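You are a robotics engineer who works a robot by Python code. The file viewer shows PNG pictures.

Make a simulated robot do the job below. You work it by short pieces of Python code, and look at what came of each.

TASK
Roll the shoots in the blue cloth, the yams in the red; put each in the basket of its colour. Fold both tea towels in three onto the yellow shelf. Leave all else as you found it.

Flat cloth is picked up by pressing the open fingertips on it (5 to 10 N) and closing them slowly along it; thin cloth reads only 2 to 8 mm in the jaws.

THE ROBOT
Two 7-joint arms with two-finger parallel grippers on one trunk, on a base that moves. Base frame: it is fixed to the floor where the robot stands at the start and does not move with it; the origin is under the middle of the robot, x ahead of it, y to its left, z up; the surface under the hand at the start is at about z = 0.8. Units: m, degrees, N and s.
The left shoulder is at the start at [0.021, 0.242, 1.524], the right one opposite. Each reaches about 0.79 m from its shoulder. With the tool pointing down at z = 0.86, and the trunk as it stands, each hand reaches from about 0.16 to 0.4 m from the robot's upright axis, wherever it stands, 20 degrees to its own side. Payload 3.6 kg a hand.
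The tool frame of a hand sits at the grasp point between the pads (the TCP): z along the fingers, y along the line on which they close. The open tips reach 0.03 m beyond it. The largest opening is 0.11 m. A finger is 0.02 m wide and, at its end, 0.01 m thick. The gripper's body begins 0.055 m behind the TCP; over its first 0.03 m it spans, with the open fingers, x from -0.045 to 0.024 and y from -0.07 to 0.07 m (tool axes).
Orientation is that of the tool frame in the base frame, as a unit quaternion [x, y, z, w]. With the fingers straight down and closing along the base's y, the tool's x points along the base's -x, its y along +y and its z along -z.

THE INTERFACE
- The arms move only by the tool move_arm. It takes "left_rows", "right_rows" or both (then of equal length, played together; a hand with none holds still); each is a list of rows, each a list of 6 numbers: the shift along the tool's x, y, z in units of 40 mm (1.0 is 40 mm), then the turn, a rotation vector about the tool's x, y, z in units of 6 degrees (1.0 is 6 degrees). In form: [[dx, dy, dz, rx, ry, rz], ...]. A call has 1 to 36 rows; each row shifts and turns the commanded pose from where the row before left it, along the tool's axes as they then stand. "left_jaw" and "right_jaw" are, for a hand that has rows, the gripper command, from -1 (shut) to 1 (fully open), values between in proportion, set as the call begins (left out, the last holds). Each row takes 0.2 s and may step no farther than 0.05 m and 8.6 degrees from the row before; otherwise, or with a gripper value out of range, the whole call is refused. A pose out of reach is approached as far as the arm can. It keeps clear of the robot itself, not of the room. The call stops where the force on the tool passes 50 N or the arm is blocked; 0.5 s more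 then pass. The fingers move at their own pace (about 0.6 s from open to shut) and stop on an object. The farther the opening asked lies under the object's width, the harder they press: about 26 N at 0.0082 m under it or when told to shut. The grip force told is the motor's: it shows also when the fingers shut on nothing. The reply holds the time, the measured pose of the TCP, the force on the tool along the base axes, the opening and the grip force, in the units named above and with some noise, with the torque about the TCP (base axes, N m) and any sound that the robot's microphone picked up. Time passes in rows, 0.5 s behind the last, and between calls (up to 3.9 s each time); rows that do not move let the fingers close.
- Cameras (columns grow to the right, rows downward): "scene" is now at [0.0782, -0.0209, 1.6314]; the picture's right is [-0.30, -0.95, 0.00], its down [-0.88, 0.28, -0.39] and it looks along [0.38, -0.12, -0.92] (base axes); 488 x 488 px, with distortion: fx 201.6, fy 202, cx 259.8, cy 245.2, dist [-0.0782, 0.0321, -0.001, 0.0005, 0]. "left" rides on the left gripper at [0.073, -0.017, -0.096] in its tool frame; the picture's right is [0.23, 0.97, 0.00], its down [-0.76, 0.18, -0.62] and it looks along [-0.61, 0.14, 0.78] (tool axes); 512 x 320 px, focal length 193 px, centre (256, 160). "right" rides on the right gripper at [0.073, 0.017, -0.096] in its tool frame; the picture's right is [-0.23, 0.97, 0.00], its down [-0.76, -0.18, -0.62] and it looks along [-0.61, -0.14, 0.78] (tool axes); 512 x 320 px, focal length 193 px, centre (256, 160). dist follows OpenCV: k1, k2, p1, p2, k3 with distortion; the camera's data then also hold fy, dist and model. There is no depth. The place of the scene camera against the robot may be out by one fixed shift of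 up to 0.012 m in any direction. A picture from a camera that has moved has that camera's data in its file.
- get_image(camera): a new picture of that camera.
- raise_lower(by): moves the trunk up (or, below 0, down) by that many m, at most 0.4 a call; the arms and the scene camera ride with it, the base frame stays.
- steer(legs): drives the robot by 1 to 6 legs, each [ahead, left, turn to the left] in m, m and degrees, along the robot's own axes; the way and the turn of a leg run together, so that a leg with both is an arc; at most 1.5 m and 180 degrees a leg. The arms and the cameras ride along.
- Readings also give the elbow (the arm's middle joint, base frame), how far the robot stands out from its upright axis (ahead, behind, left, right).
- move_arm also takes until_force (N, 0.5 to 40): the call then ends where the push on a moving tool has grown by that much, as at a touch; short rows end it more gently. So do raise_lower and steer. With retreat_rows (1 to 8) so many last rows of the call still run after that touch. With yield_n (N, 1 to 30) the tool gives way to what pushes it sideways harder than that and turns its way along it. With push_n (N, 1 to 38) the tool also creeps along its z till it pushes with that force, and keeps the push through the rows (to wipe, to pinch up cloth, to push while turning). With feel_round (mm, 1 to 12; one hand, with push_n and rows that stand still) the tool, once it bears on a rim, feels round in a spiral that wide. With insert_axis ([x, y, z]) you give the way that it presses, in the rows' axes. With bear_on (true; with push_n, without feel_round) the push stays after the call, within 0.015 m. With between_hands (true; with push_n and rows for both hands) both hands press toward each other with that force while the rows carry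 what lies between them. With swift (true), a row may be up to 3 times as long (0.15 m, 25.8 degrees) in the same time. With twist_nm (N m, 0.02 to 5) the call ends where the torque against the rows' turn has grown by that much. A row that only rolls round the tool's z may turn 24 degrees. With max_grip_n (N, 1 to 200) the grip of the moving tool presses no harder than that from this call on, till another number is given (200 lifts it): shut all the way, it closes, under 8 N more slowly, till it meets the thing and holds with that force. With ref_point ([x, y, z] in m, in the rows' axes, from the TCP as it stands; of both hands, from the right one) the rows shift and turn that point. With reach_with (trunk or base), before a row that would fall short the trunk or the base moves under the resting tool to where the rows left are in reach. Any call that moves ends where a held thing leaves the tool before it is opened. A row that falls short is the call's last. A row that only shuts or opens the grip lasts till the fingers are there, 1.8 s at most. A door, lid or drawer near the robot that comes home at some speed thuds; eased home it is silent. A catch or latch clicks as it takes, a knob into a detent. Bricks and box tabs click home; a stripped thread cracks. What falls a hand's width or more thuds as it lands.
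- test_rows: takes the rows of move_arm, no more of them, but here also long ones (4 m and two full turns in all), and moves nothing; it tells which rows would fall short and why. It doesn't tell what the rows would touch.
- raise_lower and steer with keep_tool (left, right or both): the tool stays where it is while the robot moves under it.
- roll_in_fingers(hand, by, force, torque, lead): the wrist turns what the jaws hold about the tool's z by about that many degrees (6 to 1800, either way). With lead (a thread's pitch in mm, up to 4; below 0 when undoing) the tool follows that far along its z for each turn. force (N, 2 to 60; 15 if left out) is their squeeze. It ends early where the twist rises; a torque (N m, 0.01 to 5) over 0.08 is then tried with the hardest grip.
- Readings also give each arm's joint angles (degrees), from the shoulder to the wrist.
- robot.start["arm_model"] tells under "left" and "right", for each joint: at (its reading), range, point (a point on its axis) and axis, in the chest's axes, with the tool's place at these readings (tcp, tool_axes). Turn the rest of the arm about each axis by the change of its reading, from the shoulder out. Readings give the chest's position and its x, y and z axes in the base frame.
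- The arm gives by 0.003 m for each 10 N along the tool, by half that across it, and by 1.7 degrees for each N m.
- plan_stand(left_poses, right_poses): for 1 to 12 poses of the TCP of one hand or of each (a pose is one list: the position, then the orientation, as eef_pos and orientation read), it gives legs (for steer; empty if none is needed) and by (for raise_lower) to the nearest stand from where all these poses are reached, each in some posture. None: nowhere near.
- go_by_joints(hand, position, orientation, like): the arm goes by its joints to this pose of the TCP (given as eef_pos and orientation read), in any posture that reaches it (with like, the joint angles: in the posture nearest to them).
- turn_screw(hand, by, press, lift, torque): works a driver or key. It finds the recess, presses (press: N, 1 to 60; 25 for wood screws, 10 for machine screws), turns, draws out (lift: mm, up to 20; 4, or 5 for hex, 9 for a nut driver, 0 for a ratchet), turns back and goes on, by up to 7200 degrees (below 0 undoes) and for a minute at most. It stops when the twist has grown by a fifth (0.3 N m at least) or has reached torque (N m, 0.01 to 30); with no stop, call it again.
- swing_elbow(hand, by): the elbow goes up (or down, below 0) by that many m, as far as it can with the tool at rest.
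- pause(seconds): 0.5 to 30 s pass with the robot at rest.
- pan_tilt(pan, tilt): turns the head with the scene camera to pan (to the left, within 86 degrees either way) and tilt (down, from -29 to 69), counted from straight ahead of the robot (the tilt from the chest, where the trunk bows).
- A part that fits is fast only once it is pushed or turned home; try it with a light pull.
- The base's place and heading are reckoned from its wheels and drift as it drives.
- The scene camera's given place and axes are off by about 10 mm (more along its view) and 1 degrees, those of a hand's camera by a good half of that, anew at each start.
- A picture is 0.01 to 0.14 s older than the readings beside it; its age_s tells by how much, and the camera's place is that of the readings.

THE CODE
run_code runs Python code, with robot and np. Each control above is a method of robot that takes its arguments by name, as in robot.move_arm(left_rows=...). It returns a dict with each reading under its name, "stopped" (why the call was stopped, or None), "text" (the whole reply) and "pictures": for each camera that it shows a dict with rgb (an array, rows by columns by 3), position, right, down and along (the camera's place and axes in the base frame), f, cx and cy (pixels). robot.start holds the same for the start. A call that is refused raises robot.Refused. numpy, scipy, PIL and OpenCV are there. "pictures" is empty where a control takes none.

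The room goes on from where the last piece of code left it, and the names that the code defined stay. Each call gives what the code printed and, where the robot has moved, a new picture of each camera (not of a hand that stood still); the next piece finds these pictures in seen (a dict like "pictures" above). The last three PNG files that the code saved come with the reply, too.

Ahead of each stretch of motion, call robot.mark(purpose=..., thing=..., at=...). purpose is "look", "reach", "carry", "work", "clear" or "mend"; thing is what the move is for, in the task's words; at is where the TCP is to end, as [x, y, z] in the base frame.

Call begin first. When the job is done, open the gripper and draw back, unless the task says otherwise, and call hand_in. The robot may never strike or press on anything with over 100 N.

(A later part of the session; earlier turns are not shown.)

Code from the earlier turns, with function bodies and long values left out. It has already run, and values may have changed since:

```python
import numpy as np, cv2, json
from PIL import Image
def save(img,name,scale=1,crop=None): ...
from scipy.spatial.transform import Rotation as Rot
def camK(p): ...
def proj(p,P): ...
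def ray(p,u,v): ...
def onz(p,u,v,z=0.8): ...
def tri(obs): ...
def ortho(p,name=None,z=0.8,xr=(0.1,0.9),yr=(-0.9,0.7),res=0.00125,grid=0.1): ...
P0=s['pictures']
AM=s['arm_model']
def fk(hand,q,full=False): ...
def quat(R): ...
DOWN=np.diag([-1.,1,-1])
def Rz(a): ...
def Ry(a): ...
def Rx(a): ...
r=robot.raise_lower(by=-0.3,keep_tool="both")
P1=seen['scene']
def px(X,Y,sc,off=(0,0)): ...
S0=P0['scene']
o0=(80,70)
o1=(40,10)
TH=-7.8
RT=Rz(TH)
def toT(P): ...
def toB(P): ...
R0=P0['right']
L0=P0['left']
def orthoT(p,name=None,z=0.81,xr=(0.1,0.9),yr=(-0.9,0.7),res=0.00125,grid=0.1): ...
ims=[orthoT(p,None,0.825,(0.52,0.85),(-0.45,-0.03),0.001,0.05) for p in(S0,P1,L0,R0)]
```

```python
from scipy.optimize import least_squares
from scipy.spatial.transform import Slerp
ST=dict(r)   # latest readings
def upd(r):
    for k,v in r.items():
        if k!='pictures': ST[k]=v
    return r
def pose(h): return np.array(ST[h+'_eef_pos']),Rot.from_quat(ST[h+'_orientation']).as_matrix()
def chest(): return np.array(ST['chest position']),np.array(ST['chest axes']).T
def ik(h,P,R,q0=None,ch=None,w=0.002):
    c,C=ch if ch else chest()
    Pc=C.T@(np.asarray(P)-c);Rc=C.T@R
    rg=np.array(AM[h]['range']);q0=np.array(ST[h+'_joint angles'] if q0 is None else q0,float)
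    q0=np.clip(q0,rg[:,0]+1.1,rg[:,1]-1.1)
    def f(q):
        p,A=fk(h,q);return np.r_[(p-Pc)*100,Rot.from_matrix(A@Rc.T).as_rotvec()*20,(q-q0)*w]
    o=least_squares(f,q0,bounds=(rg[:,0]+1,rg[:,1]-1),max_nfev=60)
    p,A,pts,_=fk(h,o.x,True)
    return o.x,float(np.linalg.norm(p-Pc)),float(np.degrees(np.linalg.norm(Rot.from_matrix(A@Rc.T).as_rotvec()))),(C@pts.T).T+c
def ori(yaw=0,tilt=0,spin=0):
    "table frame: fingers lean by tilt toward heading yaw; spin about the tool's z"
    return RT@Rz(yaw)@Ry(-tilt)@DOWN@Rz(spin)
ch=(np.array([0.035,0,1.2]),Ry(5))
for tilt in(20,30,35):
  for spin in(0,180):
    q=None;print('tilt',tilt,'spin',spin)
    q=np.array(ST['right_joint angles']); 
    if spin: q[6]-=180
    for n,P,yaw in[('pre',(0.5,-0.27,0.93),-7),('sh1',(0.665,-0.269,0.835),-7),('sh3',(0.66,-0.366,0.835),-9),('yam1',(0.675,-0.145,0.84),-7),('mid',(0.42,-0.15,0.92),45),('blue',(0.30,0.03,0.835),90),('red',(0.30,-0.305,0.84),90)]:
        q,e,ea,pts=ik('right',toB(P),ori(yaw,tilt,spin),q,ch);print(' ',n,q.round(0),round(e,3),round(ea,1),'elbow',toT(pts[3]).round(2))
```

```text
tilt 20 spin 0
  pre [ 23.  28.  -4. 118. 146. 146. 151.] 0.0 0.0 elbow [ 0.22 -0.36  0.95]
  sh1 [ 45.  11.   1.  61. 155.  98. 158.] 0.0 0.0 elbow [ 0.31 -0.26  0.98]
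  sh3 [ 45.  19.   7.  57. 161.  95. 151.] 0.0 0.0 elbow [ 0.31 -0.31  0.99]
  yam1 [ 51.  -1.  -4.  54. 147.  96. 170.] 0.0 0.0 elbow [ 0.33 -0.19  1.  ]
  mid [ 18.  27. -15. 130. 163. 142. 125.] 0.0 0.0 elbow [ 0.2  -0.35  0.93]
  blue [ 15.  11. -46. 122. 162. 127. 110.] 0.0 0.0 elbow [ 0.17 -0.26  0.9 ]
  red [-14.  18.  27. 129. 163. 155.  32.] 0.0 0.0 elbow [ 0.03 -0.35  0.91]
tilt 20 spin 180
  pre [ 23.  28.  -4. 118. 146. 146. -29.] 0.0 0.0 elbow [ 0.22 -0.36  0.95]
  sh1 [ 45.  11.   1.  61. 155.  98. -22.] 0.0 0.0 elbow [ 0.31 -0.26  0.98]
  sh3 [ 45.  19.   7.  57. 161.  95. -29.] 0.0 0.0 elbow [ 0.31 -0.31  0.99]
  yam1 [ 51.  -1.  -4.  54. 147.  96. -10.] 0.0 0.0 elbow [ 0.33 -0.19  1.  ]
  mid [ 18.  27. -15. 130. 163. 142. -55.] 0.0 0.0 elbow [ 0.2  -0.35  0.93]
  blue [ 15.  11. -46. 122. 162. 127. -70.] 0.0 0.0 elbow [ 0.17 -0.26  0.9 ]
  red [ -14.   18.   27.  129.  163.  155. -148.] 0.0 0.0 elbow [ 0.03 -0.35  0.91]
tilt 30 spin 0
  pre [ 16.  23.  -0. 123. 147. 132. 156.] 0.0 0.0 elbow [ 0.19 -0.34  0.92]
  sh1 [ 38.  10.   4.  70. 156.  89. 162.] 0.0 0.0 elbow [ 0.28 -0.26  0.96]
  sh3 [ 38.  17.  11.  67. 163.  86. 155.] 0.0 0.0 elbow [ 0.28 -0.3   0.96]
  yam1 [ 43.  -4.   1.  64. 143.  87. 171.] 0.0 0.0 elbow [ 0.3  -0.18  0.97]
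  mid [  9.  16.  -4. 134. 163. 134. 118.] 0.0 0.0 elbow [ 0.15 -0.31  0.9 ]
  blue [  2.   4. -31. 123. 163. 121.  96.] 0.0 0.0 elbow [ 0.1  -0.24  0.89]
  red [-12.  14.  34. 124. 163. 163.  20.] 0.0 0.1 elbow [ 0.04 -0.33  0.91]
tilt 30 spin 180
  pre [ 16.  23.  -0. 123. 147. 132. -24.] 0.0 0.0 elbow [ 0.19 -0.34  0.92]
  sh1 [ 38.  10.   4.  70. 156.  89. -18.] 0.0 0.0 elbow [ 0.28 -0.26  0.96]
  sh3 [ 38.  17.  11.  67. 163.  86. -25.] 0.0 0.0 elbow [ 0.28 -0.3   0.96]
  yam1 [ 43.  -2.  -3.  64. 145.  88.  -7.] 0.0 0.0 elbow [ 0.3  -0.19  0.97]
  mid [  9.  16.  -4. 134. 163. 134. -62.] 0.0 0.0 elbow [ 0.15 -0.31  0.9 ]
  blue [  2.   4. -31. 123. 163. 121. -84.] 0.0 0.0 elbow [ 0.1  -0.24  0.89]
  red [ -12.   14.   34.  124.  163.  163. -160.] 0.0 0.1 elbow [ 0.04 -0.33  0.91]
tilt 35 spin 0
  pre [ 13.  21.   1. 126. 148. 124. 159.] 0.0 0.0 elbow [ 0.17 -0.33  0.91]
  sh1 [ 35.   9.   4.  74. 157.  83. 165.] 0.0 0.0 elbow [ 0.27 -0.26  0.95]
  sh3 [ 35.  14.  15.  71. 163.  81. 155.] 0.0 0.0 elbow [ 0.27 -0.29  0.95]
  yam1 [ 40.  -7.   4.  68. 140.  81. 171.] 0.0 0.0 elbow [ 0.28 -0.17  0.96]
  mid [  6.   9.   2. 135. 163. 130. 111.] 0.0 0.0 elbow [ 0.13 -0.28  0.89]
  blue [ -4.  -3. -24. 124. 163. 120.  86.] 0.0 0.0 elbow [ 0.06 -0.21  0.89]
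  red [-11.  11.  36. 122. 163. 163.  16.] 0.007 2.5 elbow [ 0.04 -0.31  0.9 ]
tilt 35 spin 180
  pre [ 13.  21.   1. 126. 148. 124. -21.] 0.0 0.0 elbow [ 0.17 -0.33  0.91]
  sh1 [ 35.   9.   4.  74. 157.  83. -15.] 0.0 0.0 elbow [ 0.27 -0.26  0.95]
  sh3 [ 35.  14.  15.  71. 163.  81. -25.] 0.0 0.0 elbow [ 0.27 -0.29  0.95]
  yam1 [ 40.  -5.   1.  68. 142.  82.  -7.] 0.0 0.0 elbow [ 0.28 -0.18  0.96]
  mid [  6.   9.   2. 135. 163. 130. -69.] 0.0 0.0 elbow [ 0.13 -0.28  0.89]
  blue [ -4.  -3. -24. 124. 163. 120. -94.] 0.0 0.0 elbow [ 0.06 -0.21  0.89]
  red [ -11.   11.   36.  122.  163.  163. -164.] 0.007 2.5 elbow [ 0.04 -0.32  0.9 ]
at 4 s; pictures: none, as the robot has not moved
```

```python
def dense(start,wps,costs,win=2.0,N=20):
    Ps=[start[0]];Rs=[Rot.from_matrix(start[1])];cur=start
    for (P,R),c in zip(wps,costs):
        n=max(1,int(round(c*N)));sl=Slerp([0,1],Rot.from_matrix([cur[1],R]))
        for k in range(1,n+1):
            Ps.append(cur[0]+(np.asarray(P)-cur[0])*k/n);Rs.append(sl(k/n))
        cur=(np.asarray(P,float),R)
    Ps=np.array(Ps);Q=np.array([x.as_quat() for x in Rs])
    for i in range(1,len(Q)):
        if Q[i]@Q[i-1]<0:Q[i]=-Q[i]
    w=max(1,int(win*N));A=np.hstack([Ps,Q]);A=np.vstack([np.repeat(A[:1],w-1,0),A,np.repeat(A[-1:],w-1,0)])
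    A=np.array([np.convolve(A[:,j],np.ones(w)/w,'valid') for j in range(7)]).T
    n=int(np.ceil((len(A)-1)/N));idx=np.linspace(0,len(A)-1,n+1)
    A=np.array([np.interp(idx,np.arange(len(A)),A[:,j]) for j in range(7)]).T
    return [(a[:3],Rot.from_quat(a[3:]).as_matrix()) for a in A]
def torows(ps):
    rows=[]
    for (p0,R0),(p1,R1) in zip(ps[:-1],ps[1:]):
        rows.append([float(x) for x in np.r_[R0.T@(p1-p0)/0.04,np.degrees(Rot.from_matrix(R0.T@R1).as_rotvec())/6]])
    return rows
def plan(left=None,right=None,step=0.04,ang=7.5,win=2.0,starts=None):
    "waypoints: (P in table frame, R in base frame[, step])"
    H={h:w for h,w in(('left',left),('right',right)) if w}
    n=len(next(iter(H.values())));assert all(len(w)==n for w in H.values())
    costs=np.zeros(n);S={}
    for h,w in H.items():
        cur=S[h]=(starts or {}).get(h) or pose(h)
        for i,x in enumerate(w):
            P=toB(x[0]);st=x[2] if len(x)>2 else step
            a=np.degrees(np.linalg.norm(Rot.from_matrix(cur[1].T@x[1]).as_rotvec()))
            costs[i]=max(costs[i],np.linalg.norm(P-cur[0])/st,a/ang,0.05);cur=(P,x[1])
    return {h:dense(S[h],[(toB(x[0]),x[1]) for x in w],costs,win) for h,w in H.items()}
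def jaw(o): return float(np.clip(o/0.055-1,-1,1))
def show(r=None,hands=('left','right')):
    for h in hands:
        p,R=pose(h)
        print(h,'T',toT(p).round(4),'z',toT(R[:,2]).round(2),'y',toT(R[:,1]).round(2),'open',ST[h+'_opening'],'grip',ST[h+'_grasp_force'],'F',toT(ST[h+'_wrist_force']).round(1),'q',np.round(ST[h+'_joint angles']).astype(int).tolist(),'elb',toT(ST[h+'_elbow']).round(2))
    if r is not None:
        ex=[l for l in r['text'].split('\n') if not l.startswith(('left_','right_','clock','trunk travel','robot x','stands out','chest ','head pan'))]
        print('t',r.get('clock'),'stopped',r['stopped'],ex)
def test(**k):
    ps=plan(**k);r=robot.test_rows(**{h+'_rows':torows(p) for h,p in ps.items()});print(len(next(iter(ps.values())))-1,'rows:',r['text']);return ps
def go(left=None,right=None,lo=None,ro=None,step=0.04,ang=7.5,win=2.0,tail=0,quiet=False,starts=None,**kw):
    ps=plan(left,right,step,ang,win,starts);a={h+'_rows':torows(p)+[[0.]*6]*tail for h,p in ps.items()}
    if lo is not None:a['left_jaw']=jaw(lo)
    if ro is not None:a['right_jaw']=jaw(ro)
    r=upd(robot.move_arm(**a,**kw))
    if not quiet: show(r,tuple(ps))
    return r
def mark(p,t,at): robot.mark(purpose=p,thing=t,at=[float(x) for x in toB(at)])
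mark('reach','the shoots',(0.57,-0.258,0.92))
r=upd(robot.raise_lower(by=-0.09));show(r);print(ST['chest position'],ST['chest axes'],ST['stands out'])
ps=test(left=[((0.33,0.30,0.97),ori(0,0))],right=[((0.57,-0.258,0.92),ori(-6.8,25))])
```

```text
left T [0.3382 0.0674 0.9732] z [-0.01 -0.01 -1.  ] y [-0.13  0.99 -0.01] open 0.11 grip 0.0 F [-0.1 -0.   0. ] q [99, 16, -108, 115, 111, -87, 125] elb [0.32 0.34 1.25]
right T [ 0.4062 -0.2467  0.9451] z [ 0. -0. -1.] y [-0.13  0.99 -0.  ] open 0.11 grip 0.1 F [0.3 0.2 0.1] q [21, 41, -16, 124, 156, 164, 143] elb [ 0.2  -0.42  1.02]
t 5.2 stopped None []
[0.0363, -0.0001, 1.2438] [[0.9949, 0.0, -0.1008], [0.0, 1.0, 0.0], [0.1008, 0.0, 0.9949]] [0.43, 0.28, 0.36, 0.52]
8 rows: every row is in reach
at 5 s; pictures: scene, right, left
```

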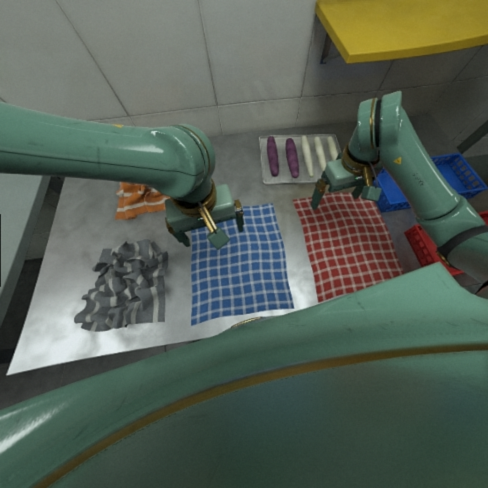

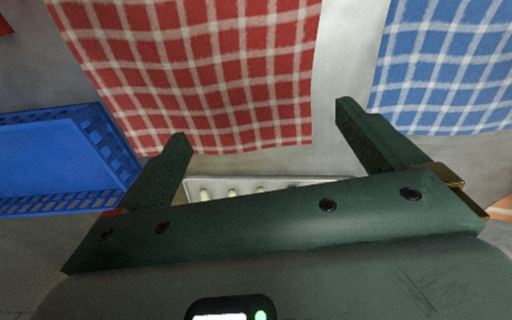

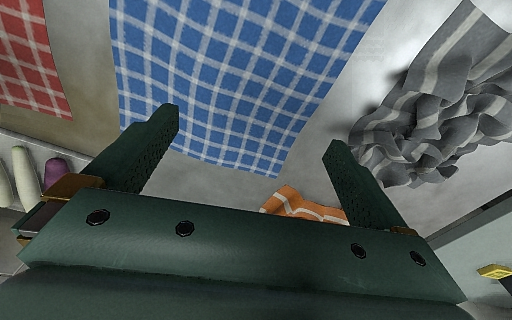

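```python
P2=dict(seen)
def fitz(pa,pb,xr,yr,zs=np.arange(0.795,0.826,0.002)):
    out=[]
    for z in zs:
        a=cv2.cvtColor(orthoT(pa,None,z,xr,yr,0.001,0),cv2.COLOR_RGB2GRAY).astype(float);b=cv2.cvtColor(orthoT(pb,None,z,xr,yr,0.001,0),cv2.COLOR_RGB2GRAY).astype(float)
        out.append((round(z,3),round(np.corrcoef(a.ravel(),b.ravel())[0,1],3)))
    return out
print(fitz(P0['right'],P2['right'],(0.37,0.46),(-0.38,-0.2)))
print(fitz(P0['left'],P2['left'],(0.35,0.43),(-0.02,0.15)))
orthoT(P2['scene'],'a.png',0.825,(0.52,0.85),(-0.45,-0.03),0.0006,0.05)
r=go(left=[((0.33,0.30,0.97),ori(0,0))],right=[((0.585,-0.260,0.90),ori(-6.8,25))],ro=0.046)
```

```text
[(np.float64(0.795), np.float64(0.797)), (np.float64(0.797), np.float64(0.819)), (np.float64(0.799), np.float64(0.841)), (np.float64(0.801), np.float64(0.86)), (np.float64(0.803), np.float64(0.876)), (np.float64(0.805), np.float64(0.888)), (np.float64(0.807), np.float64(0.896)), (np.float64(0.809), np.float64(0.902)), (np.float64(0.811), np.float64(0.902)), (np.float64(0.813), np.float64(0.899)), (np.float64(0.815), np.float64(0.89)), (np.float64(0.817), np.float64(0.876)), (np.float64(0.819), np.float64(0.857)), (np.float64(0.821), np.float64(0.834)), (np.float64(0.823), np.float64(0.807)), (np.float64(0.825), np.float64(0.777))]
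[(np.float64(0.795), np.float64(0.533)), (np.float64(0.797), np.float64(0.549)), (np.float64(0.799), np.float64(0.56)), (np.float64(0.801), np.float64(0.566)), (np.float64(0.803), np.float64(0.568)), (np.float64(0.805), np.float64(0.564)), (np.float64(0.807), np.float64(0.553)), (np.float64(0.809), np.float64(0.535)), (np.float64(0.811), np.float64(0.515)), (np.float64(0.813), np.float64(0.494)), (np.float64(0.815), np.float64(0.47)), (np.float64(0.817), np.float64(0.443)), (np.float64(0.819), np.float64(0.414)), (np.float64(0.821), np.float64(0.386)), (np.float64(0.823), np.float64(0.359)), (np.float64(0.825), np.float64(0.335))]
left T [0.33   0.3001 0.9703] z [ 0.01  0.   -1.  ] y [-0.01  1.    0.  ] open 0.11 grip 0.1 F [0.1 0.  0.1] q [99, 60, -112, 127, 106, -88, 87] elb [0.17 0.53 1.24]
right T [ 0.5861 -0.259   0.8984] z [ 0.42 -0.05 -0.91] y [ 0.11  0.99 -0.01] open 0.0459 grip 0.0 F [-0.1  0.1  0.3] q [29, 2, 12, 94, 139, 113, 144] elb [ 0.24 -0.23  0.97]
t 7.3 stopped None ["left joints allow a turn about the tool's z of: [260.0, -90.0]", "right joints allow a turn about the tool's z of: [40.0, -340.0]"]
at 7 s; pictures: scene, right, left, a.png
```

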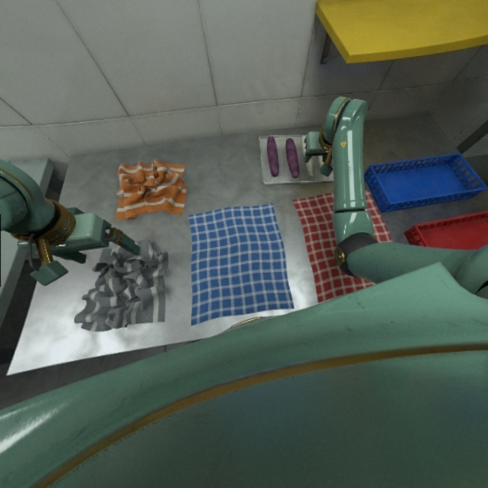

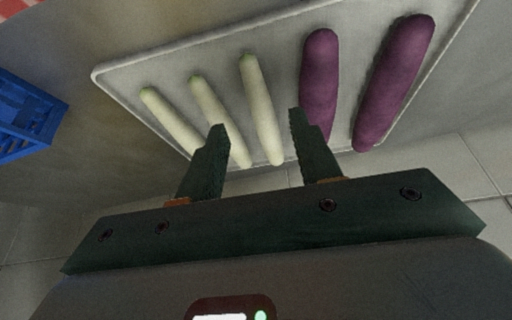

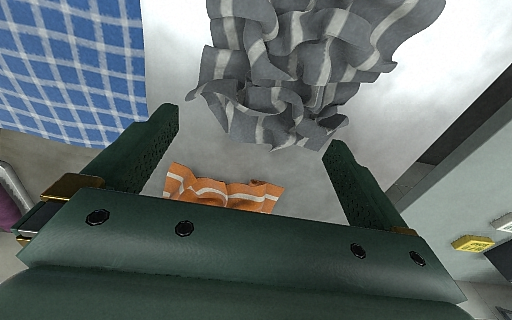

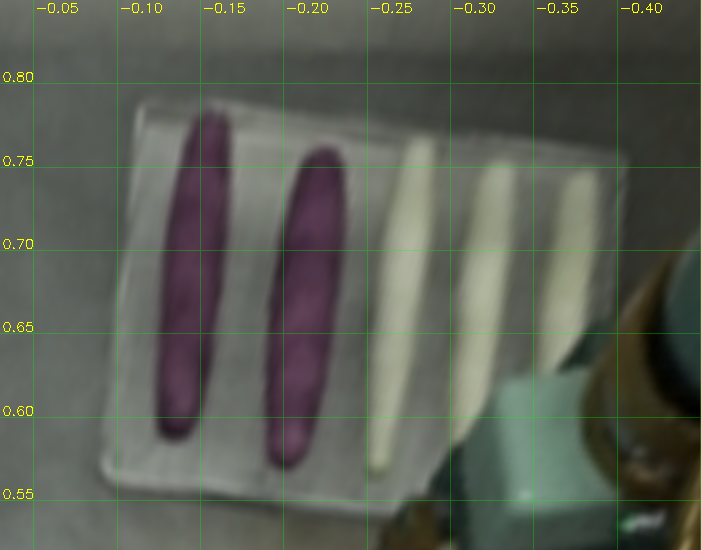

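```python
P3=dict(seen)
R3=P3['right']
for n,a,b in[('yam2',(322,29),(719,388)),('sh1',(246,53),(648,390)),('sh2',(195,76),(590,395)),('sh3',(144,89),(532,395))]:
    X,e=tri([(R3,*a),(R0,*px(*b,2.5))]);print(n,toT(X).round(3),e)
im=orthoT(R3,'a.png',0.822,(0.52,0.82),(-0.43,-0.08),0.0004,0.025)
def overlay(p,pts,name,sc=2.5):
    im=cv2.resize(np.ascontiguousarray(p['rgb']),None,fx=sc,fy=sc,interpolation=cv2.INTER_CUBIC)
    for P in pts:
        uv=proj(p,np.array(P))
        if np.isfinite(uv).all(): cv2.circle(im,tuple(int(round((x+0.5)*sc-0.5)) for x in uv),3,(255,0,0),-1)
    Image.fromarray(im).save(name)
def tips(h):
    p,R=pose(h);o=ST[h+'_opening']/2
    return [p+R@np.array([x,s_*(o+t),0.03]) for x in(-0.01,0.01) for s_ in(-1,1) for t in(0,0.01)]
overlay(R3,tips('right'),'b.png')
```

```text
yam2 [ 0.577 -0.198  0.811] [0.0009, 0.0009]
sh1 [ 0.584 -0.258  0.795] [0.0001, 0.0001]
sh2 [ 0.584 -0.309  0.799] [0.0011, 0.0011]
sh3 [ 0.575 -0.357  0.804] [0.0008, 0.0008]
at 7 s; pictures: a.png, b.png
```

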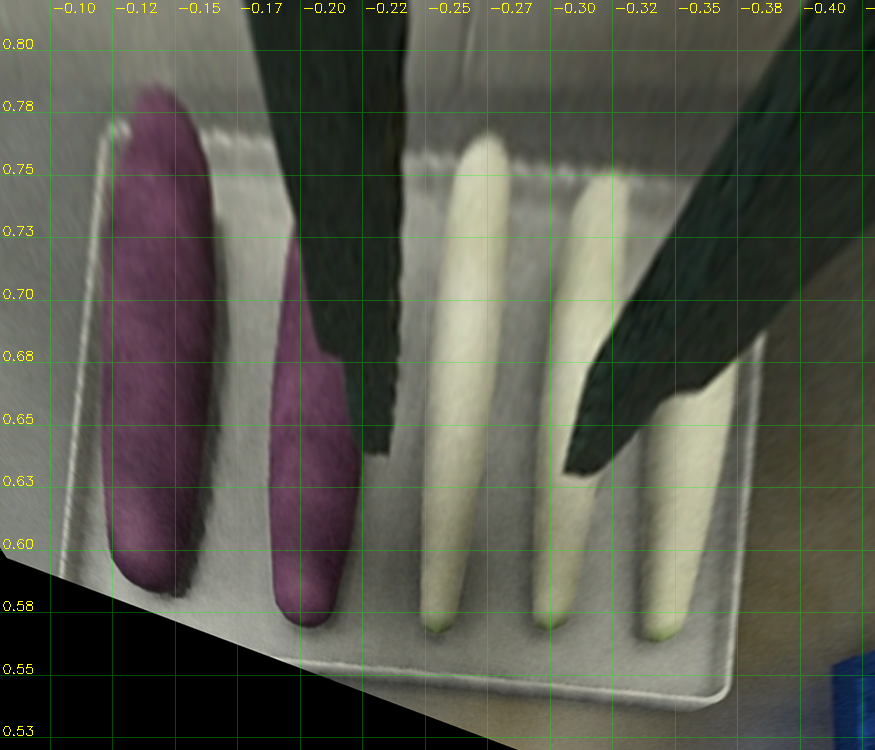

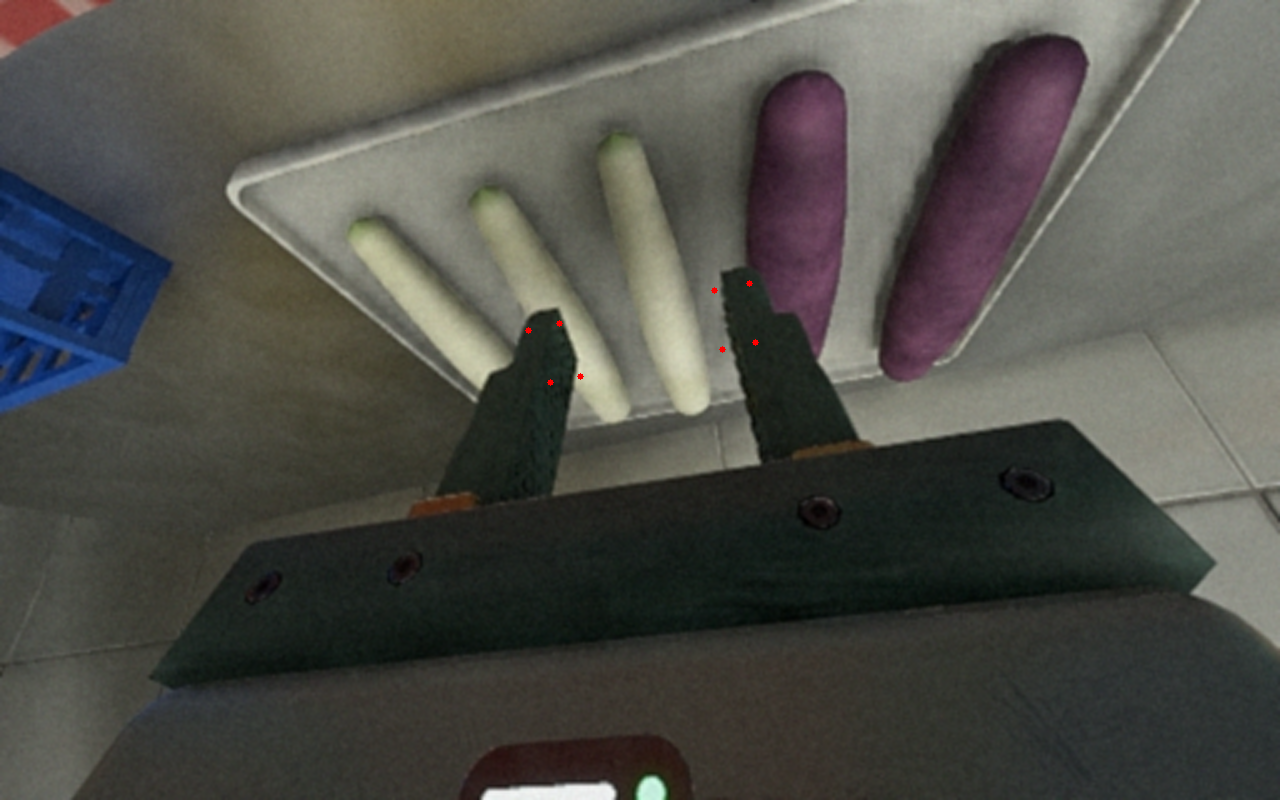

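```python
Rg=ori(-6.3,25)
mark('reach','the shoots',(0.66,-0.2665,0.843))
r=go(right=[((0.652,-0.2657,0.885),Rg),((0.660,-0.2665,0.855),Rg,0.02)],ro=0.039)
def touch(hs,d=0.03,f=3,back=0.003,dirn=(0,0,-1),**kw):
    a={}
    for h in hs:
        p,R=pose(h);n=int(np.ceil(d/0.003));v=R.T@toB(dirn)
        a[h+'_rows']=[[float(x) for x in np.r_[v*d/n/0.04,0,0,0]]]*n+([[float(x) for x in np.r_[-v*back/0.04,0,0,0]]] if back else [])
    if back: kw['retreat_rows']=1
    r=upd(robot.move_arm(until_force=f,**a,**kw));show(r,hs);return r
r=touch(['right'],0.024,3,0.004)
```

```text
right T [ 0.6597 -0.2664  0.8549] z [ 0.42 -0.04 -0.91] y [0.11 0.99 0.01] open 0.0389 grip 0.0 F [0.3 0.  0.1] q [43, -4, 26, 66, 140, 88, 146] elb [ 0.3  -0.2   1.01]
t 9.1 stopped None ["right joints allow a turn about the tool's z of: [40.0, -340.0]"]
right T [ 0.6593 -0.2664  0.8341] z [ 0.42 -0.04 -0.91] y [0.11 0.99 0.01] open 0.0391 grip 0.4 F [-0.8 -0.3  2.1] q [44, -5, 31, 62, 138, 82, 146] elb [ 0.3  -0.19  1.01]
t 11.4 stopped stopped in row 9 (right hand): the force on the tool changed by as much as was asked; the commanded pose now lies on the row's line, as far along as the tool got ["right joints allow a turn about the tool's z of: [30.0, -340.0]", "stopped in row 9 (right hand): the force on the tool changed by as much as was asked; the commanded pose now lies on the row's line, as far along as the tool got"]
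at 11 s; pictures: scene, right
```

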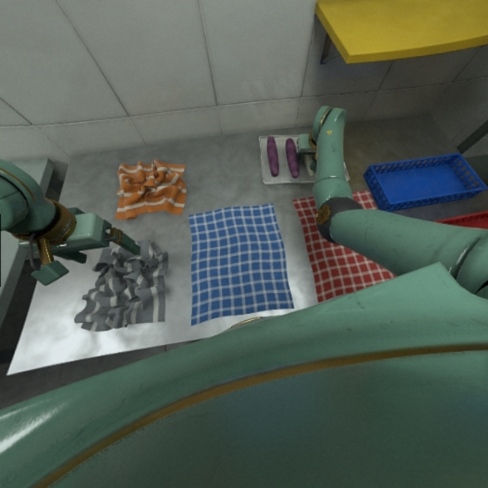

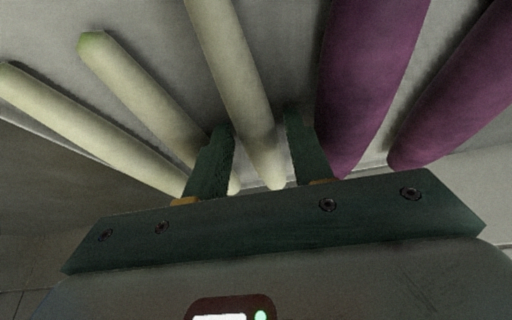

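```python
r=go(right=[((0.6595,-0.2664,0.8365),Rg)],ro=0.0,max_grip_n=8,tail=5)
mark('carry','the shoots',(0.30,0.03,0.84))
r=go(right=[((0.655,-0.266,0.875),Rg,0.02),((0.56,-0.25,0.90),Rg,0.03)])
```

```text
right T [ 0.6596 -0.2661  0.8365] z [ 0.42 -0.05 -0.9 ] y [ 0.11  0.99 -0.  ] open 0.0246 grip 7.5 F [-0.5  0.   1.2] q [44, -6, 31, 62, 138, 82, 146] elb [ 0.3  -0.19  1.01]
t 13.0 stopped None ["right joints allow a turn about the tool's z of: [30.0, -340.0]"]
right T [ 0.56   -0.2505  0.9001] z [ 0.41 -0.04 -0.91] y [0.11 0.99 0.  ] open 0.0245 grip 6.6 F [ 0.3  0.1 -0.8] q [27, -9, 21, 101, 129, 114, 133] elb [ 0.22 -0.17  0.96]
t 15.1 stopped None ["right joints allow a turn about the tool's z of: [10.0, -340.0]"]
at 15 s; pictures: scene, right
```

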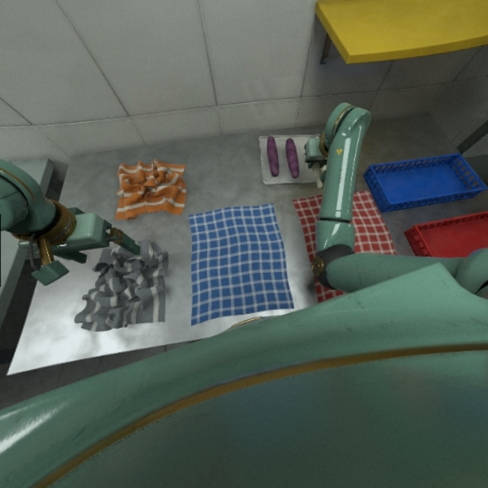

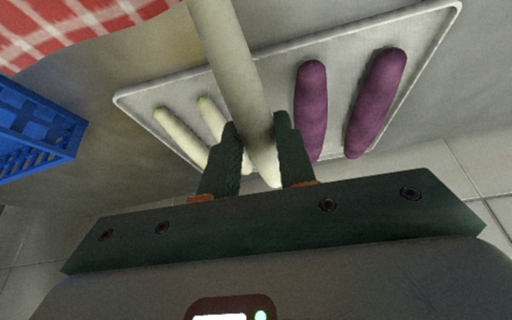

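```python
ZT=0.801
orthoT(P3['scene'],'a.png',ZT+0.002,(0.1,0.85),(-0.9,0.62),0.0012,0.05)
Rp=ori(90,25)
ps=test(right=[((0.42,-0.10,0.90),ori(45,25)),((0.335,0.018,0.87),Rp),((0.335,0.018,0.845),Rp,0.02)])
q=None
for P,R in ps['right'][::3]:
    q,e,ea,pts=ik('right',P,R,q);print(q.round(0),round(e,3),toT(pts[3]).round(2))
```

```text
17 rows: every row is in reach
[ 27.  -9.  21. 101. 129. 114. 133.] 0.0 [ 0.22 -0.17  0.97]
[ 20.  -9.  15. 110. 133. 120. 123.] 0.0 [ 0.18 -0.17  0.95]
[ 11.  -7.   4. 119. 139. 127. 111.] 0.0 [ 0.14 -0.19  0.94]
[  5.  -4.  -7. 124. 144. 130. 101.] 0.0 [ 0.11 -0.2   0.93]
[  4.  -2. -16. 122. 149. 130.  92.] 0.0 [ 0.1  -0.21  0.93]
[  4.  -2. -24. 117. 153. 128.  83.] 0.0 [ 0.1  -0.2   0.93]
at 15 s; pictures: scene, a.png
```

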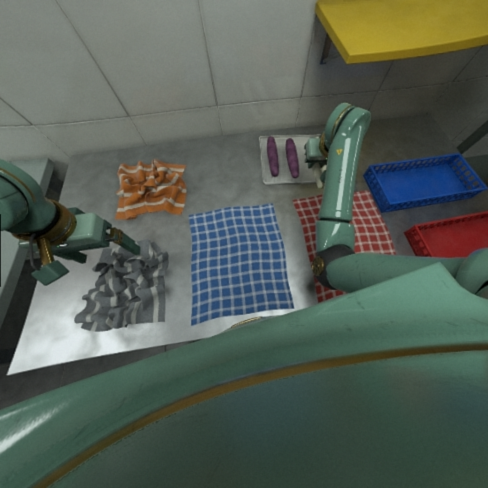

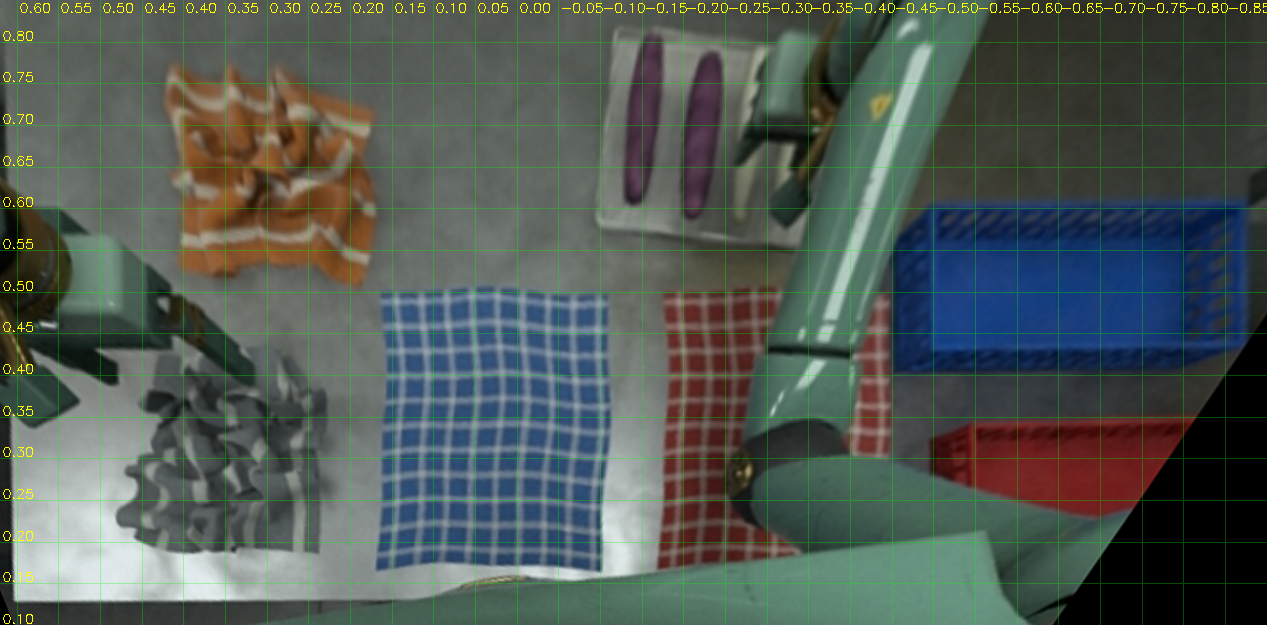

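```python
mark('carry','the shoots',(0.335,0.014,0.837))
r=go(right=[((0.42,-0.10,0.90),ori(45,25)),((0.335,0.014,0.875),Rp),((0.335,0.014,0.838),Rp,0.015)],tail=2)
```

```text
right T [0.3343 0.014  0.8379] z [ 0.    0.42 -0.91] y [-1.  0. -0.] open 0.0245 grip 7.1 F [-0.2  0.2 -0.5] q [2, -3, -23, 114, 156, 122, 83] elb [ 0.09 -0.2   0.93]
t 19.1 stopped None ["right joints allow a turn about the tool's z of: [0.0, -260.0]"]
at 19 s; pictures: scene, right
```

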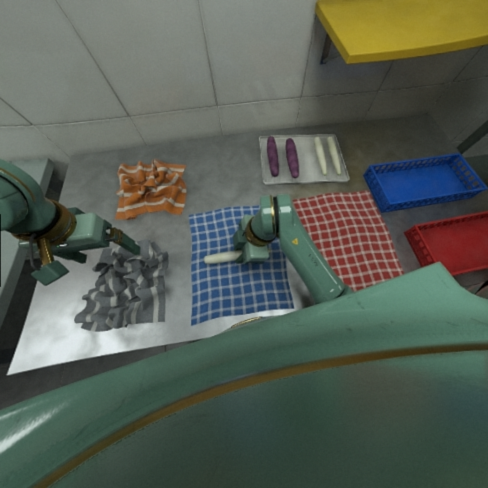

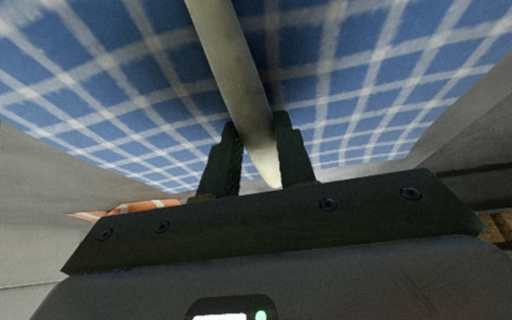

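```python
r=go(right=[((0.335,0.014,0.8355),Rp)],win=1)
mark('clear','the shoots',(0.335,0.014,0.88))
r=go(right=[((0.335,0.014,0.8355),Rp)],ro=0.039,win=1,tail=1)
Rg=ori(-7,25)
mark('reach','the shoots',(0.657,-0.314,0.837))
r=go(right=[((0.335,0.010,0.885),Rp,0.025),((0.46,-0.17,0.91),ori(35,25)),((0.60,-0.307,0.895),Rg),((0.645,-0.3125,0.875),Rg,0.025)])
orthoT(seen['right'],'a.png',0.816,(0.54,0.80),(-0.43,-0.2),0.0004,0.02)
```

```text
right T [0.3356 0.0134 0.8349] z [-0.    0.42 -0.91] y [-1.   -0.01 -0.  ] open 0.0245 grip 6.9 F [-0.3  0.2 -0.2] q [2, -3, -23, 113, 156, 121, 83] elb [ 0.09 -0.2   0.93]
t 19.7 stopped None ["right joints allow a turn about the tool's z of: [0.0, -260.0]"]
right T [0.3345 0.0136 0.8361] z [ 0.    0.43 -0.9 ] y [-1.  0. -0.] open 0.0395 grip 0.1 F [-0.2  0.2  0.7] q [2, -3, -23, 114, 156, 121, 83] elb [ 0.09 -0.2   0.93]
t 20.3 stopped None ["right joints allow a turn about the tool's z of: [0.0, -260.0]"]
right T [ 0.6444 -0.313   0.8749] z [ 0.42 -0.05 -0.91] y [ 0.12  0.99 -0.  ] open 0.0395 grip 0.1 F [0.2 0.  0.2] q [44, -3, 33, 72, 136, 94, 136] elb [ 0.3  -0.2   1.01]
t 24.6 stopped None ["right joints allow a turn about the tool's z of: [50.0, -330.0]"]
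at 25 s; pictures: scene, right, a.png
```

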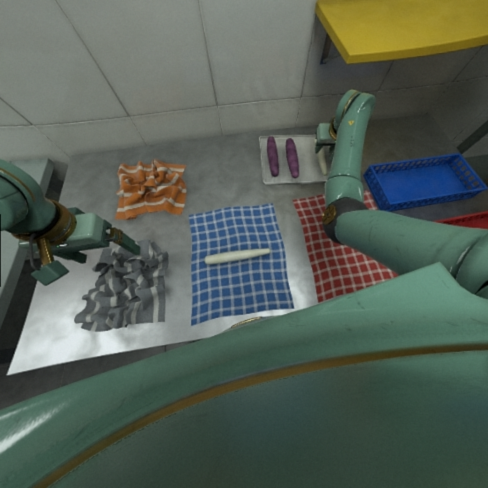

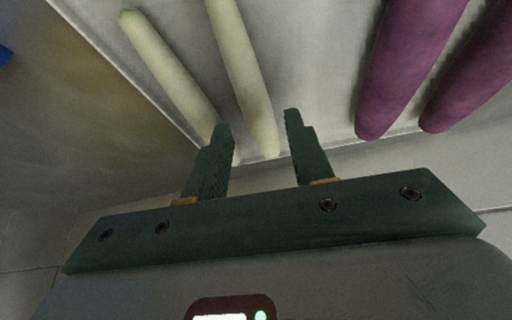

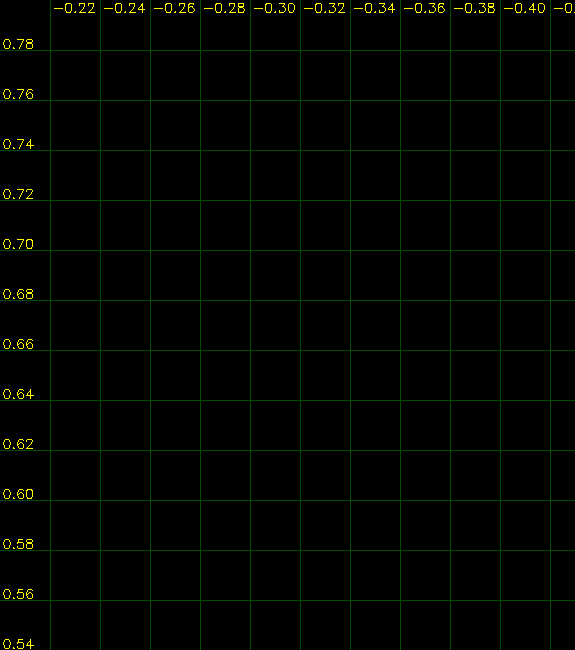

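```python
def img(c): return robot.get_image(camera=c)['pictures'][c]
R4=seen['right']
orthoT(R4,'a.png',0.816,(0.54,0.80),(-0.43,-0.2),0.0004,0.02)
orthoT(seen['scene'],'b.png',0.816,(0.12,0.55),(-0.2,0.25),0.0007,0.05)
```

```text
at 25 s; pictures: a.png, b.png
```

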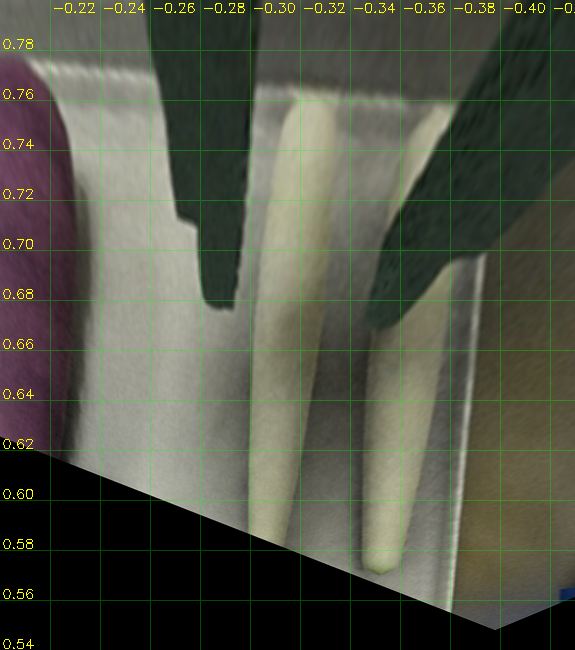

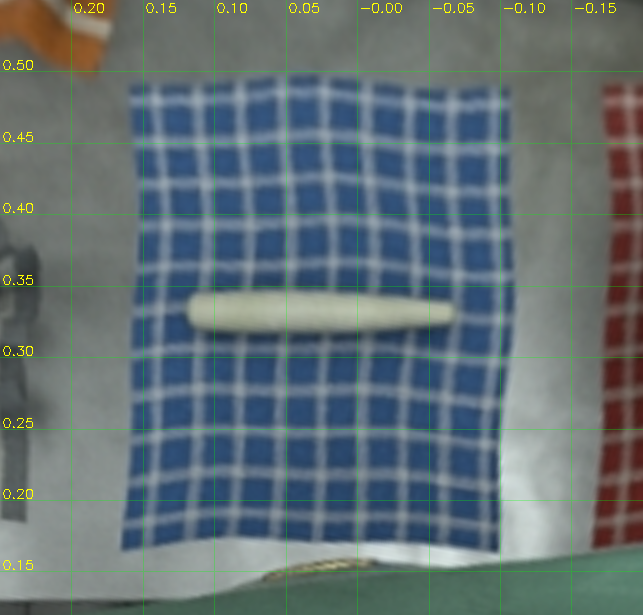

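```python
Rg=ori(-6.3,25)
r=go(right=[((0.657,-0.315,0.86),Rg,0.02),((0.657,-0.315,0.837),Rg,0.015)])
r=go(right=[((0.657,-0.315,0.837),Rg)],ro=0.0,max_grip_n=8,win=1,tail=4)
assert 0.018<ST['right_opening']<0.03
mark('carry','the shoots',(0.297,0.014,0.836))
r=go(right=[((0.653,-0.315,0.875),Rg,0.02),((0.56,-0.27,0.90),Rg),((0.41,-0.11,0.905),ori(45,25)),((0.297,0.014,0.885),Rp),((0.297,0.014,0.836),Rp,0.015)],tail=1)
```

```text
right T [ 0.657  -0.3148  0.8367] z [ 0.42 -0.05 -0.91] y [ 0.11  0.99 -0.  ] open 0.0395 grip 0.1 F [0.2 0.2 0.2] q [46, -2, 36, 61, 139, 83, 140] elb [ 0.3  -0.21  1.02]
t 26.3 stopped None ["right joints allow a turn about the tool's z of: [40.0, -330.0]"]
right T [ 0.657  -0.3151  0.8382] z [ 0.42 -0.05 -0.91] y [ 0.11  0.99 -0.  ] open 0.0239 grip 6.5 F [-0.4  0.2  1.6] q [45, -2, 36, 62, 140, 83, 139] elb [ 0.3  -0.21  1.02]
t 27.9 stopped None ["right joints allow a turn about the tool's z of: [40.0, -330.0]"]
right T [0.2959 0.0132 0.8352] z [ 0.    0.42 -0.91] y [-1. -0. -0.] open 0.0238 grip 6.3 F [-0.2  0.2  0. ] q [-4, -2, -26, 119, 154, 120, 86] elb [ 0.06 -0.21  0.93]
t 32.9 stopped None ["right joints allow a turn about the tool's z of: [0.0, -270.0]"]
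at 33 s; pictures: scene, right
```

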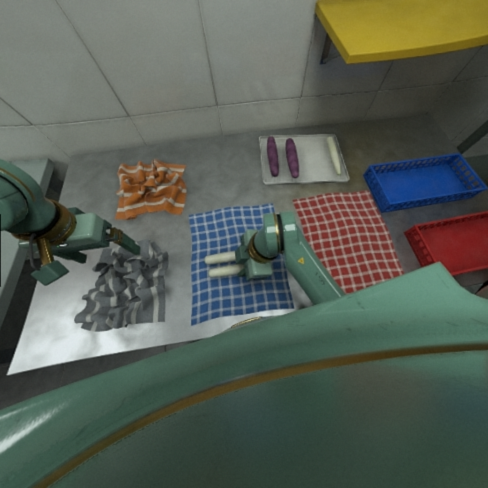

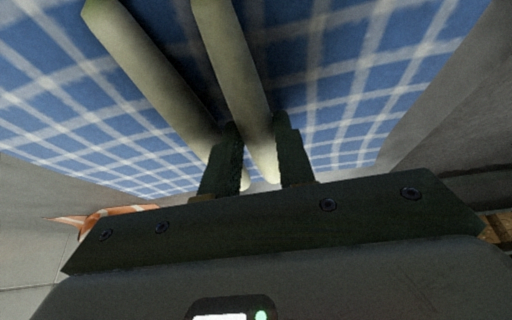

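```python
mark('clear','the shoots',(0.297,0.01,0.885))
r=go(right=[((0.296,0.0135,0.8355),Rp)],ro=0.031,win=1,tail=1)
Rg=ori(-7,25)
mark('reach','the shoots',(0.655,-0.360,0.838))
r=go(right=[((0.296,0.010,0.885),Rp,0.02),((0.45,-0.19,0.91),ori(35,25)),((0.60,-0.352,0.895),Rg),((0.645,-0.358,0.875),Rg,0.025)])
orthoT(img('right'),'a.png',0.816,(0.54,0.80),(-0.43,-0.25),0.0004,0.02)
```

```text
right T [0.296  0.0128 0.8359] z [ 0.    0.43 -0.9 ] y [-1. -0. -0.] open 0.0308 grip 0.0 F [-0.3  0.4  0.4] q [-4, -2, -26, 120, 155, 120, 85] elb [ 0.06 -0.21  0.93]
t 33.4 stopped None ["right joints allow a turn about the tool's z of: [0.0, -270.0]"]
right T [ 0.6447 -0.3574  0.8743] z [ 0.41 -0.05 -0.91] y [0.12 0.99 0.  ] open 0.0308 grip 0.0 F [-0.   0.1  0.5] q [44, 2, 34, 69, 141, 94, 133] elb [ 0.3  -0.23  1.01]
t 38.0 stopped None ["right joints allow a turn about the tool's z of: [50.0, -320.0]"]
at 38 s; pictures: scene, right, a.png
```

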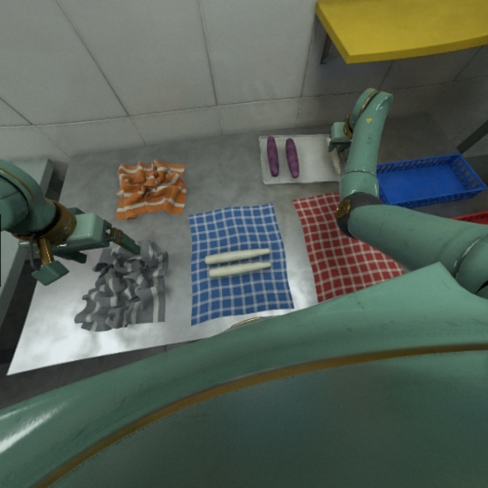

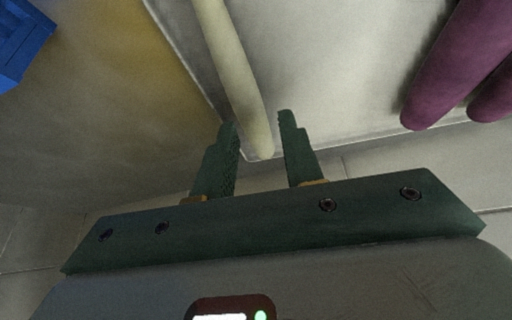

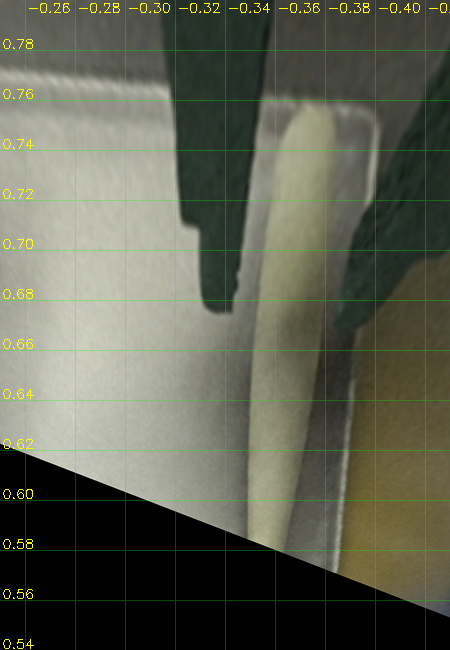

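```python
r=go(right=[((0.655,-0.3632,0.858),Rg,0.02),((0.655,-0.3632,0.838),Rg,0.01)],ro=0.034,until_force=4)
assert r['stopped'] is None
r=go(right=[((0.655,-0.3635,0.838),Rg)],ro=0.0,max_grip_n=8,win=1,tail=4)
assert 0.018<ST['right_opening']<0.03
mark('carry','the shoots',(0.271,0.014,0.837))
r=go(right=[((0.651,-0.362,0.875),Rg,0.02),((0.55,-0.30,0.90),Rg),((0.39,-0.12,0.905),ori(45,25)),((0.255,0.014,0.885),Rp),((0.255,0.014,0.839),Rp,0.015),((0.270,0.014,0.8375),Rp,0.005)],tail=1)
```

```text
right T [ 0.6556 -0.3637  0.8378] z [ 0.42 -0.05 -0.91] y [0.12 0.99 0.  ] open 0.0337 grip 0.0 F [ 0.  -0.1  0.4] q [46, 3, 38, 58, 144, 82, 136] elb [ 0.31 -0.24  1.02]
t 40.0 stopped None ["right joints allow a turn about the tool's z of: [50.0, -320.0]"]
right T [ 0.6547 -0.3634  0.8384] z [ 0.42 -0.06 -0.9 ] y [ 0.13  0.99 -0.01] open 0.0241 grip 7.1 F [-0.3 -0.1  1.7] q [46, 3, 38, 59, 143, 82, 137] elb [ 0.31 -0.24  1.02]
t 41.5 stopped None ["right joints allow a turn about the tool's z of: [50.0, -320.0]"]
right T [0.27   0.0144 0.839 ] z [ 0.    0.42 -0.91] y [-1.  0.  0.] open 0.0239 grip 7.4 F [-0.5  0.  -0.2] q [-9, -2, -28, 123, 151, 120, 85] elb [ 0.03 -0.21  0.93]
t 47.2 stopped None ["right joints allow a turn about the tool's z of: [0.0, -270.0]"]
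at 47 s; pictures: scene, right
```

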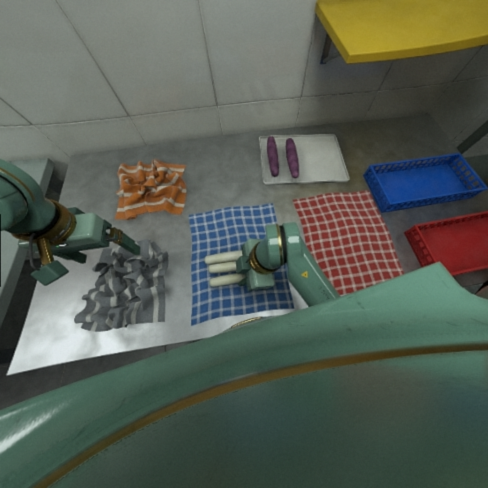

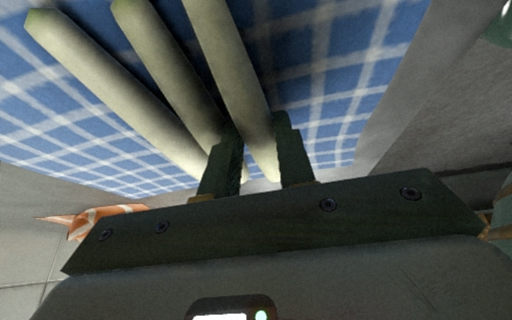

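```python
r=go(right=[((0.270,0.014,0.836),Rp)],win=1,quiet=True)
mark('clear','the shoots',(0.27,0.01,0.885))
r=go(right=[((0.268,0.014,0.836),Rp)],ro=0.031,win=1,tail=1,quiet=True)
Rg=ori(-6.7,25)
mark('reach','the yams',(0.657,-0.212,0.84))
r=go(right=[((0.268,0.010,0.89),Rp,0.02),((0.43,-0.12,0.915),ori(35,25))],quiet=True)
r=go(right=[((0.59,-0.205,0.905),Rg),((0.635,-0.21,0.888),Rg,0.025)],ro=0.056)
orthoT(img('right'),'a.png',0.822,(0.54,0.82),(-0.3,-0.08),0.0004,0.02)
ps=test(right=[((0.55,-0.23,0.90),Rg),((0.42,-0.30,0.90),ori(45,25)),((0.322,-0.315,0.88),Rp),((0.322,-0.315,0.839),Rp,0.02),((0.27,-0.315,0.839),Rp,0.02)])
```

```text
right T [ 0.6354 -0.2094  0.8872] z [ 0.42 -0.05 -0.91] y [ 0.12  0.99 -0.  ] open 0.056 grip 0.1 F [-0.2  0.4  0.3] q [39, -9, 18, 78, 132, 100, 148] elb [ 0.27 -0.17  1.  ]
t 53.7 stopped None ["right joints allow a turn about the tool's z of: [30.0, -350.0]"]
22 rows: every row is in reach
at 54 s; pictures: scene, right, a.png
```

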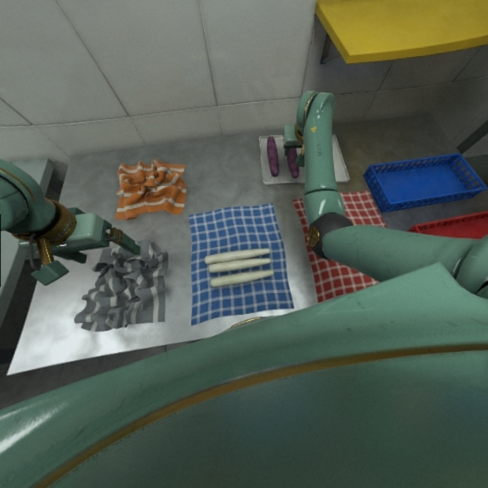

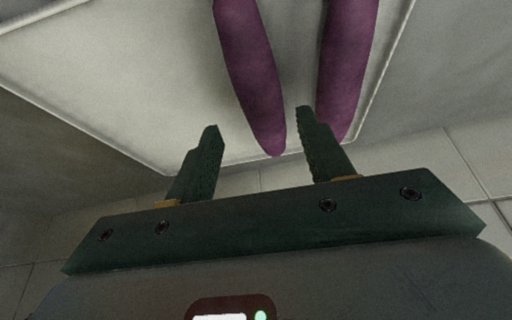

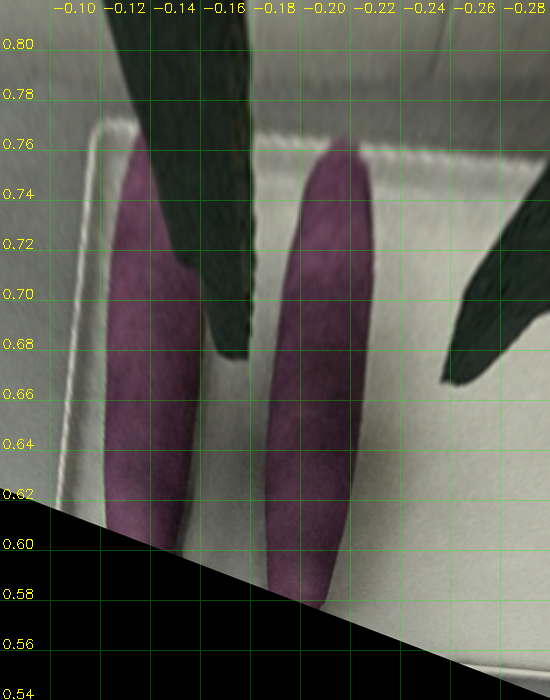

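```python
Rg=ori(-6,25)
r=go(right=[((0.658,-0.2072,0.868),Rg,0.02),((0.658,-0.2072,0.841),Rg,0.015)],quiet=True)
r=go(right=[((0.658,-0.2072,0.841),Rg)],ro=0.0,max_grip_n=9,win=1,tail=4)
assert 0.028<ST['right_opening']<0.042
mark('carry','the yams',(0.322,-0.315,0.84))
r=go(right=[((0.654,-0.207,0.88),Rg,0.02),((0.55,-0.23,0.90),Rg),((0.42,-0.30,0.90),ori(45,25)),((0.322,-0.315,0.88),Rp),((0.322,-0.315,0.84),Rp,0.015)],tail=1)
```

```text
right T [ 0.658  -0.2075  0.8416] z [ 0.42 -0.04 -0.91] y [0.1  0.99 0.01] open 0.037 grip 5.2 F [-0.8  0.2  0.7] q [43, -8, 22, 64, 137, 85, 153] elb [ 0.29 -0.17  1.01]
t 56.7 stopped None ["right joints allow a turn about the tool's z of: [30.0, -340.0]"]
right T [ 0.3221 -0.3148  0.8403] z [ 0.    0.42 -0.91] y [-1.  0. -0.] open 0.0368 grip 7.8 F [-0.2 -0.1 -1.5] q [-7, 11, 32, 117, 159, 153, 20] elb [ 0.05 -0.31  0.94]
t 61.7 stopped None ["right joints allow a turn about the tool's z of: [160.0, -190.0]"]
at 62 s; pictures: scene, right
```

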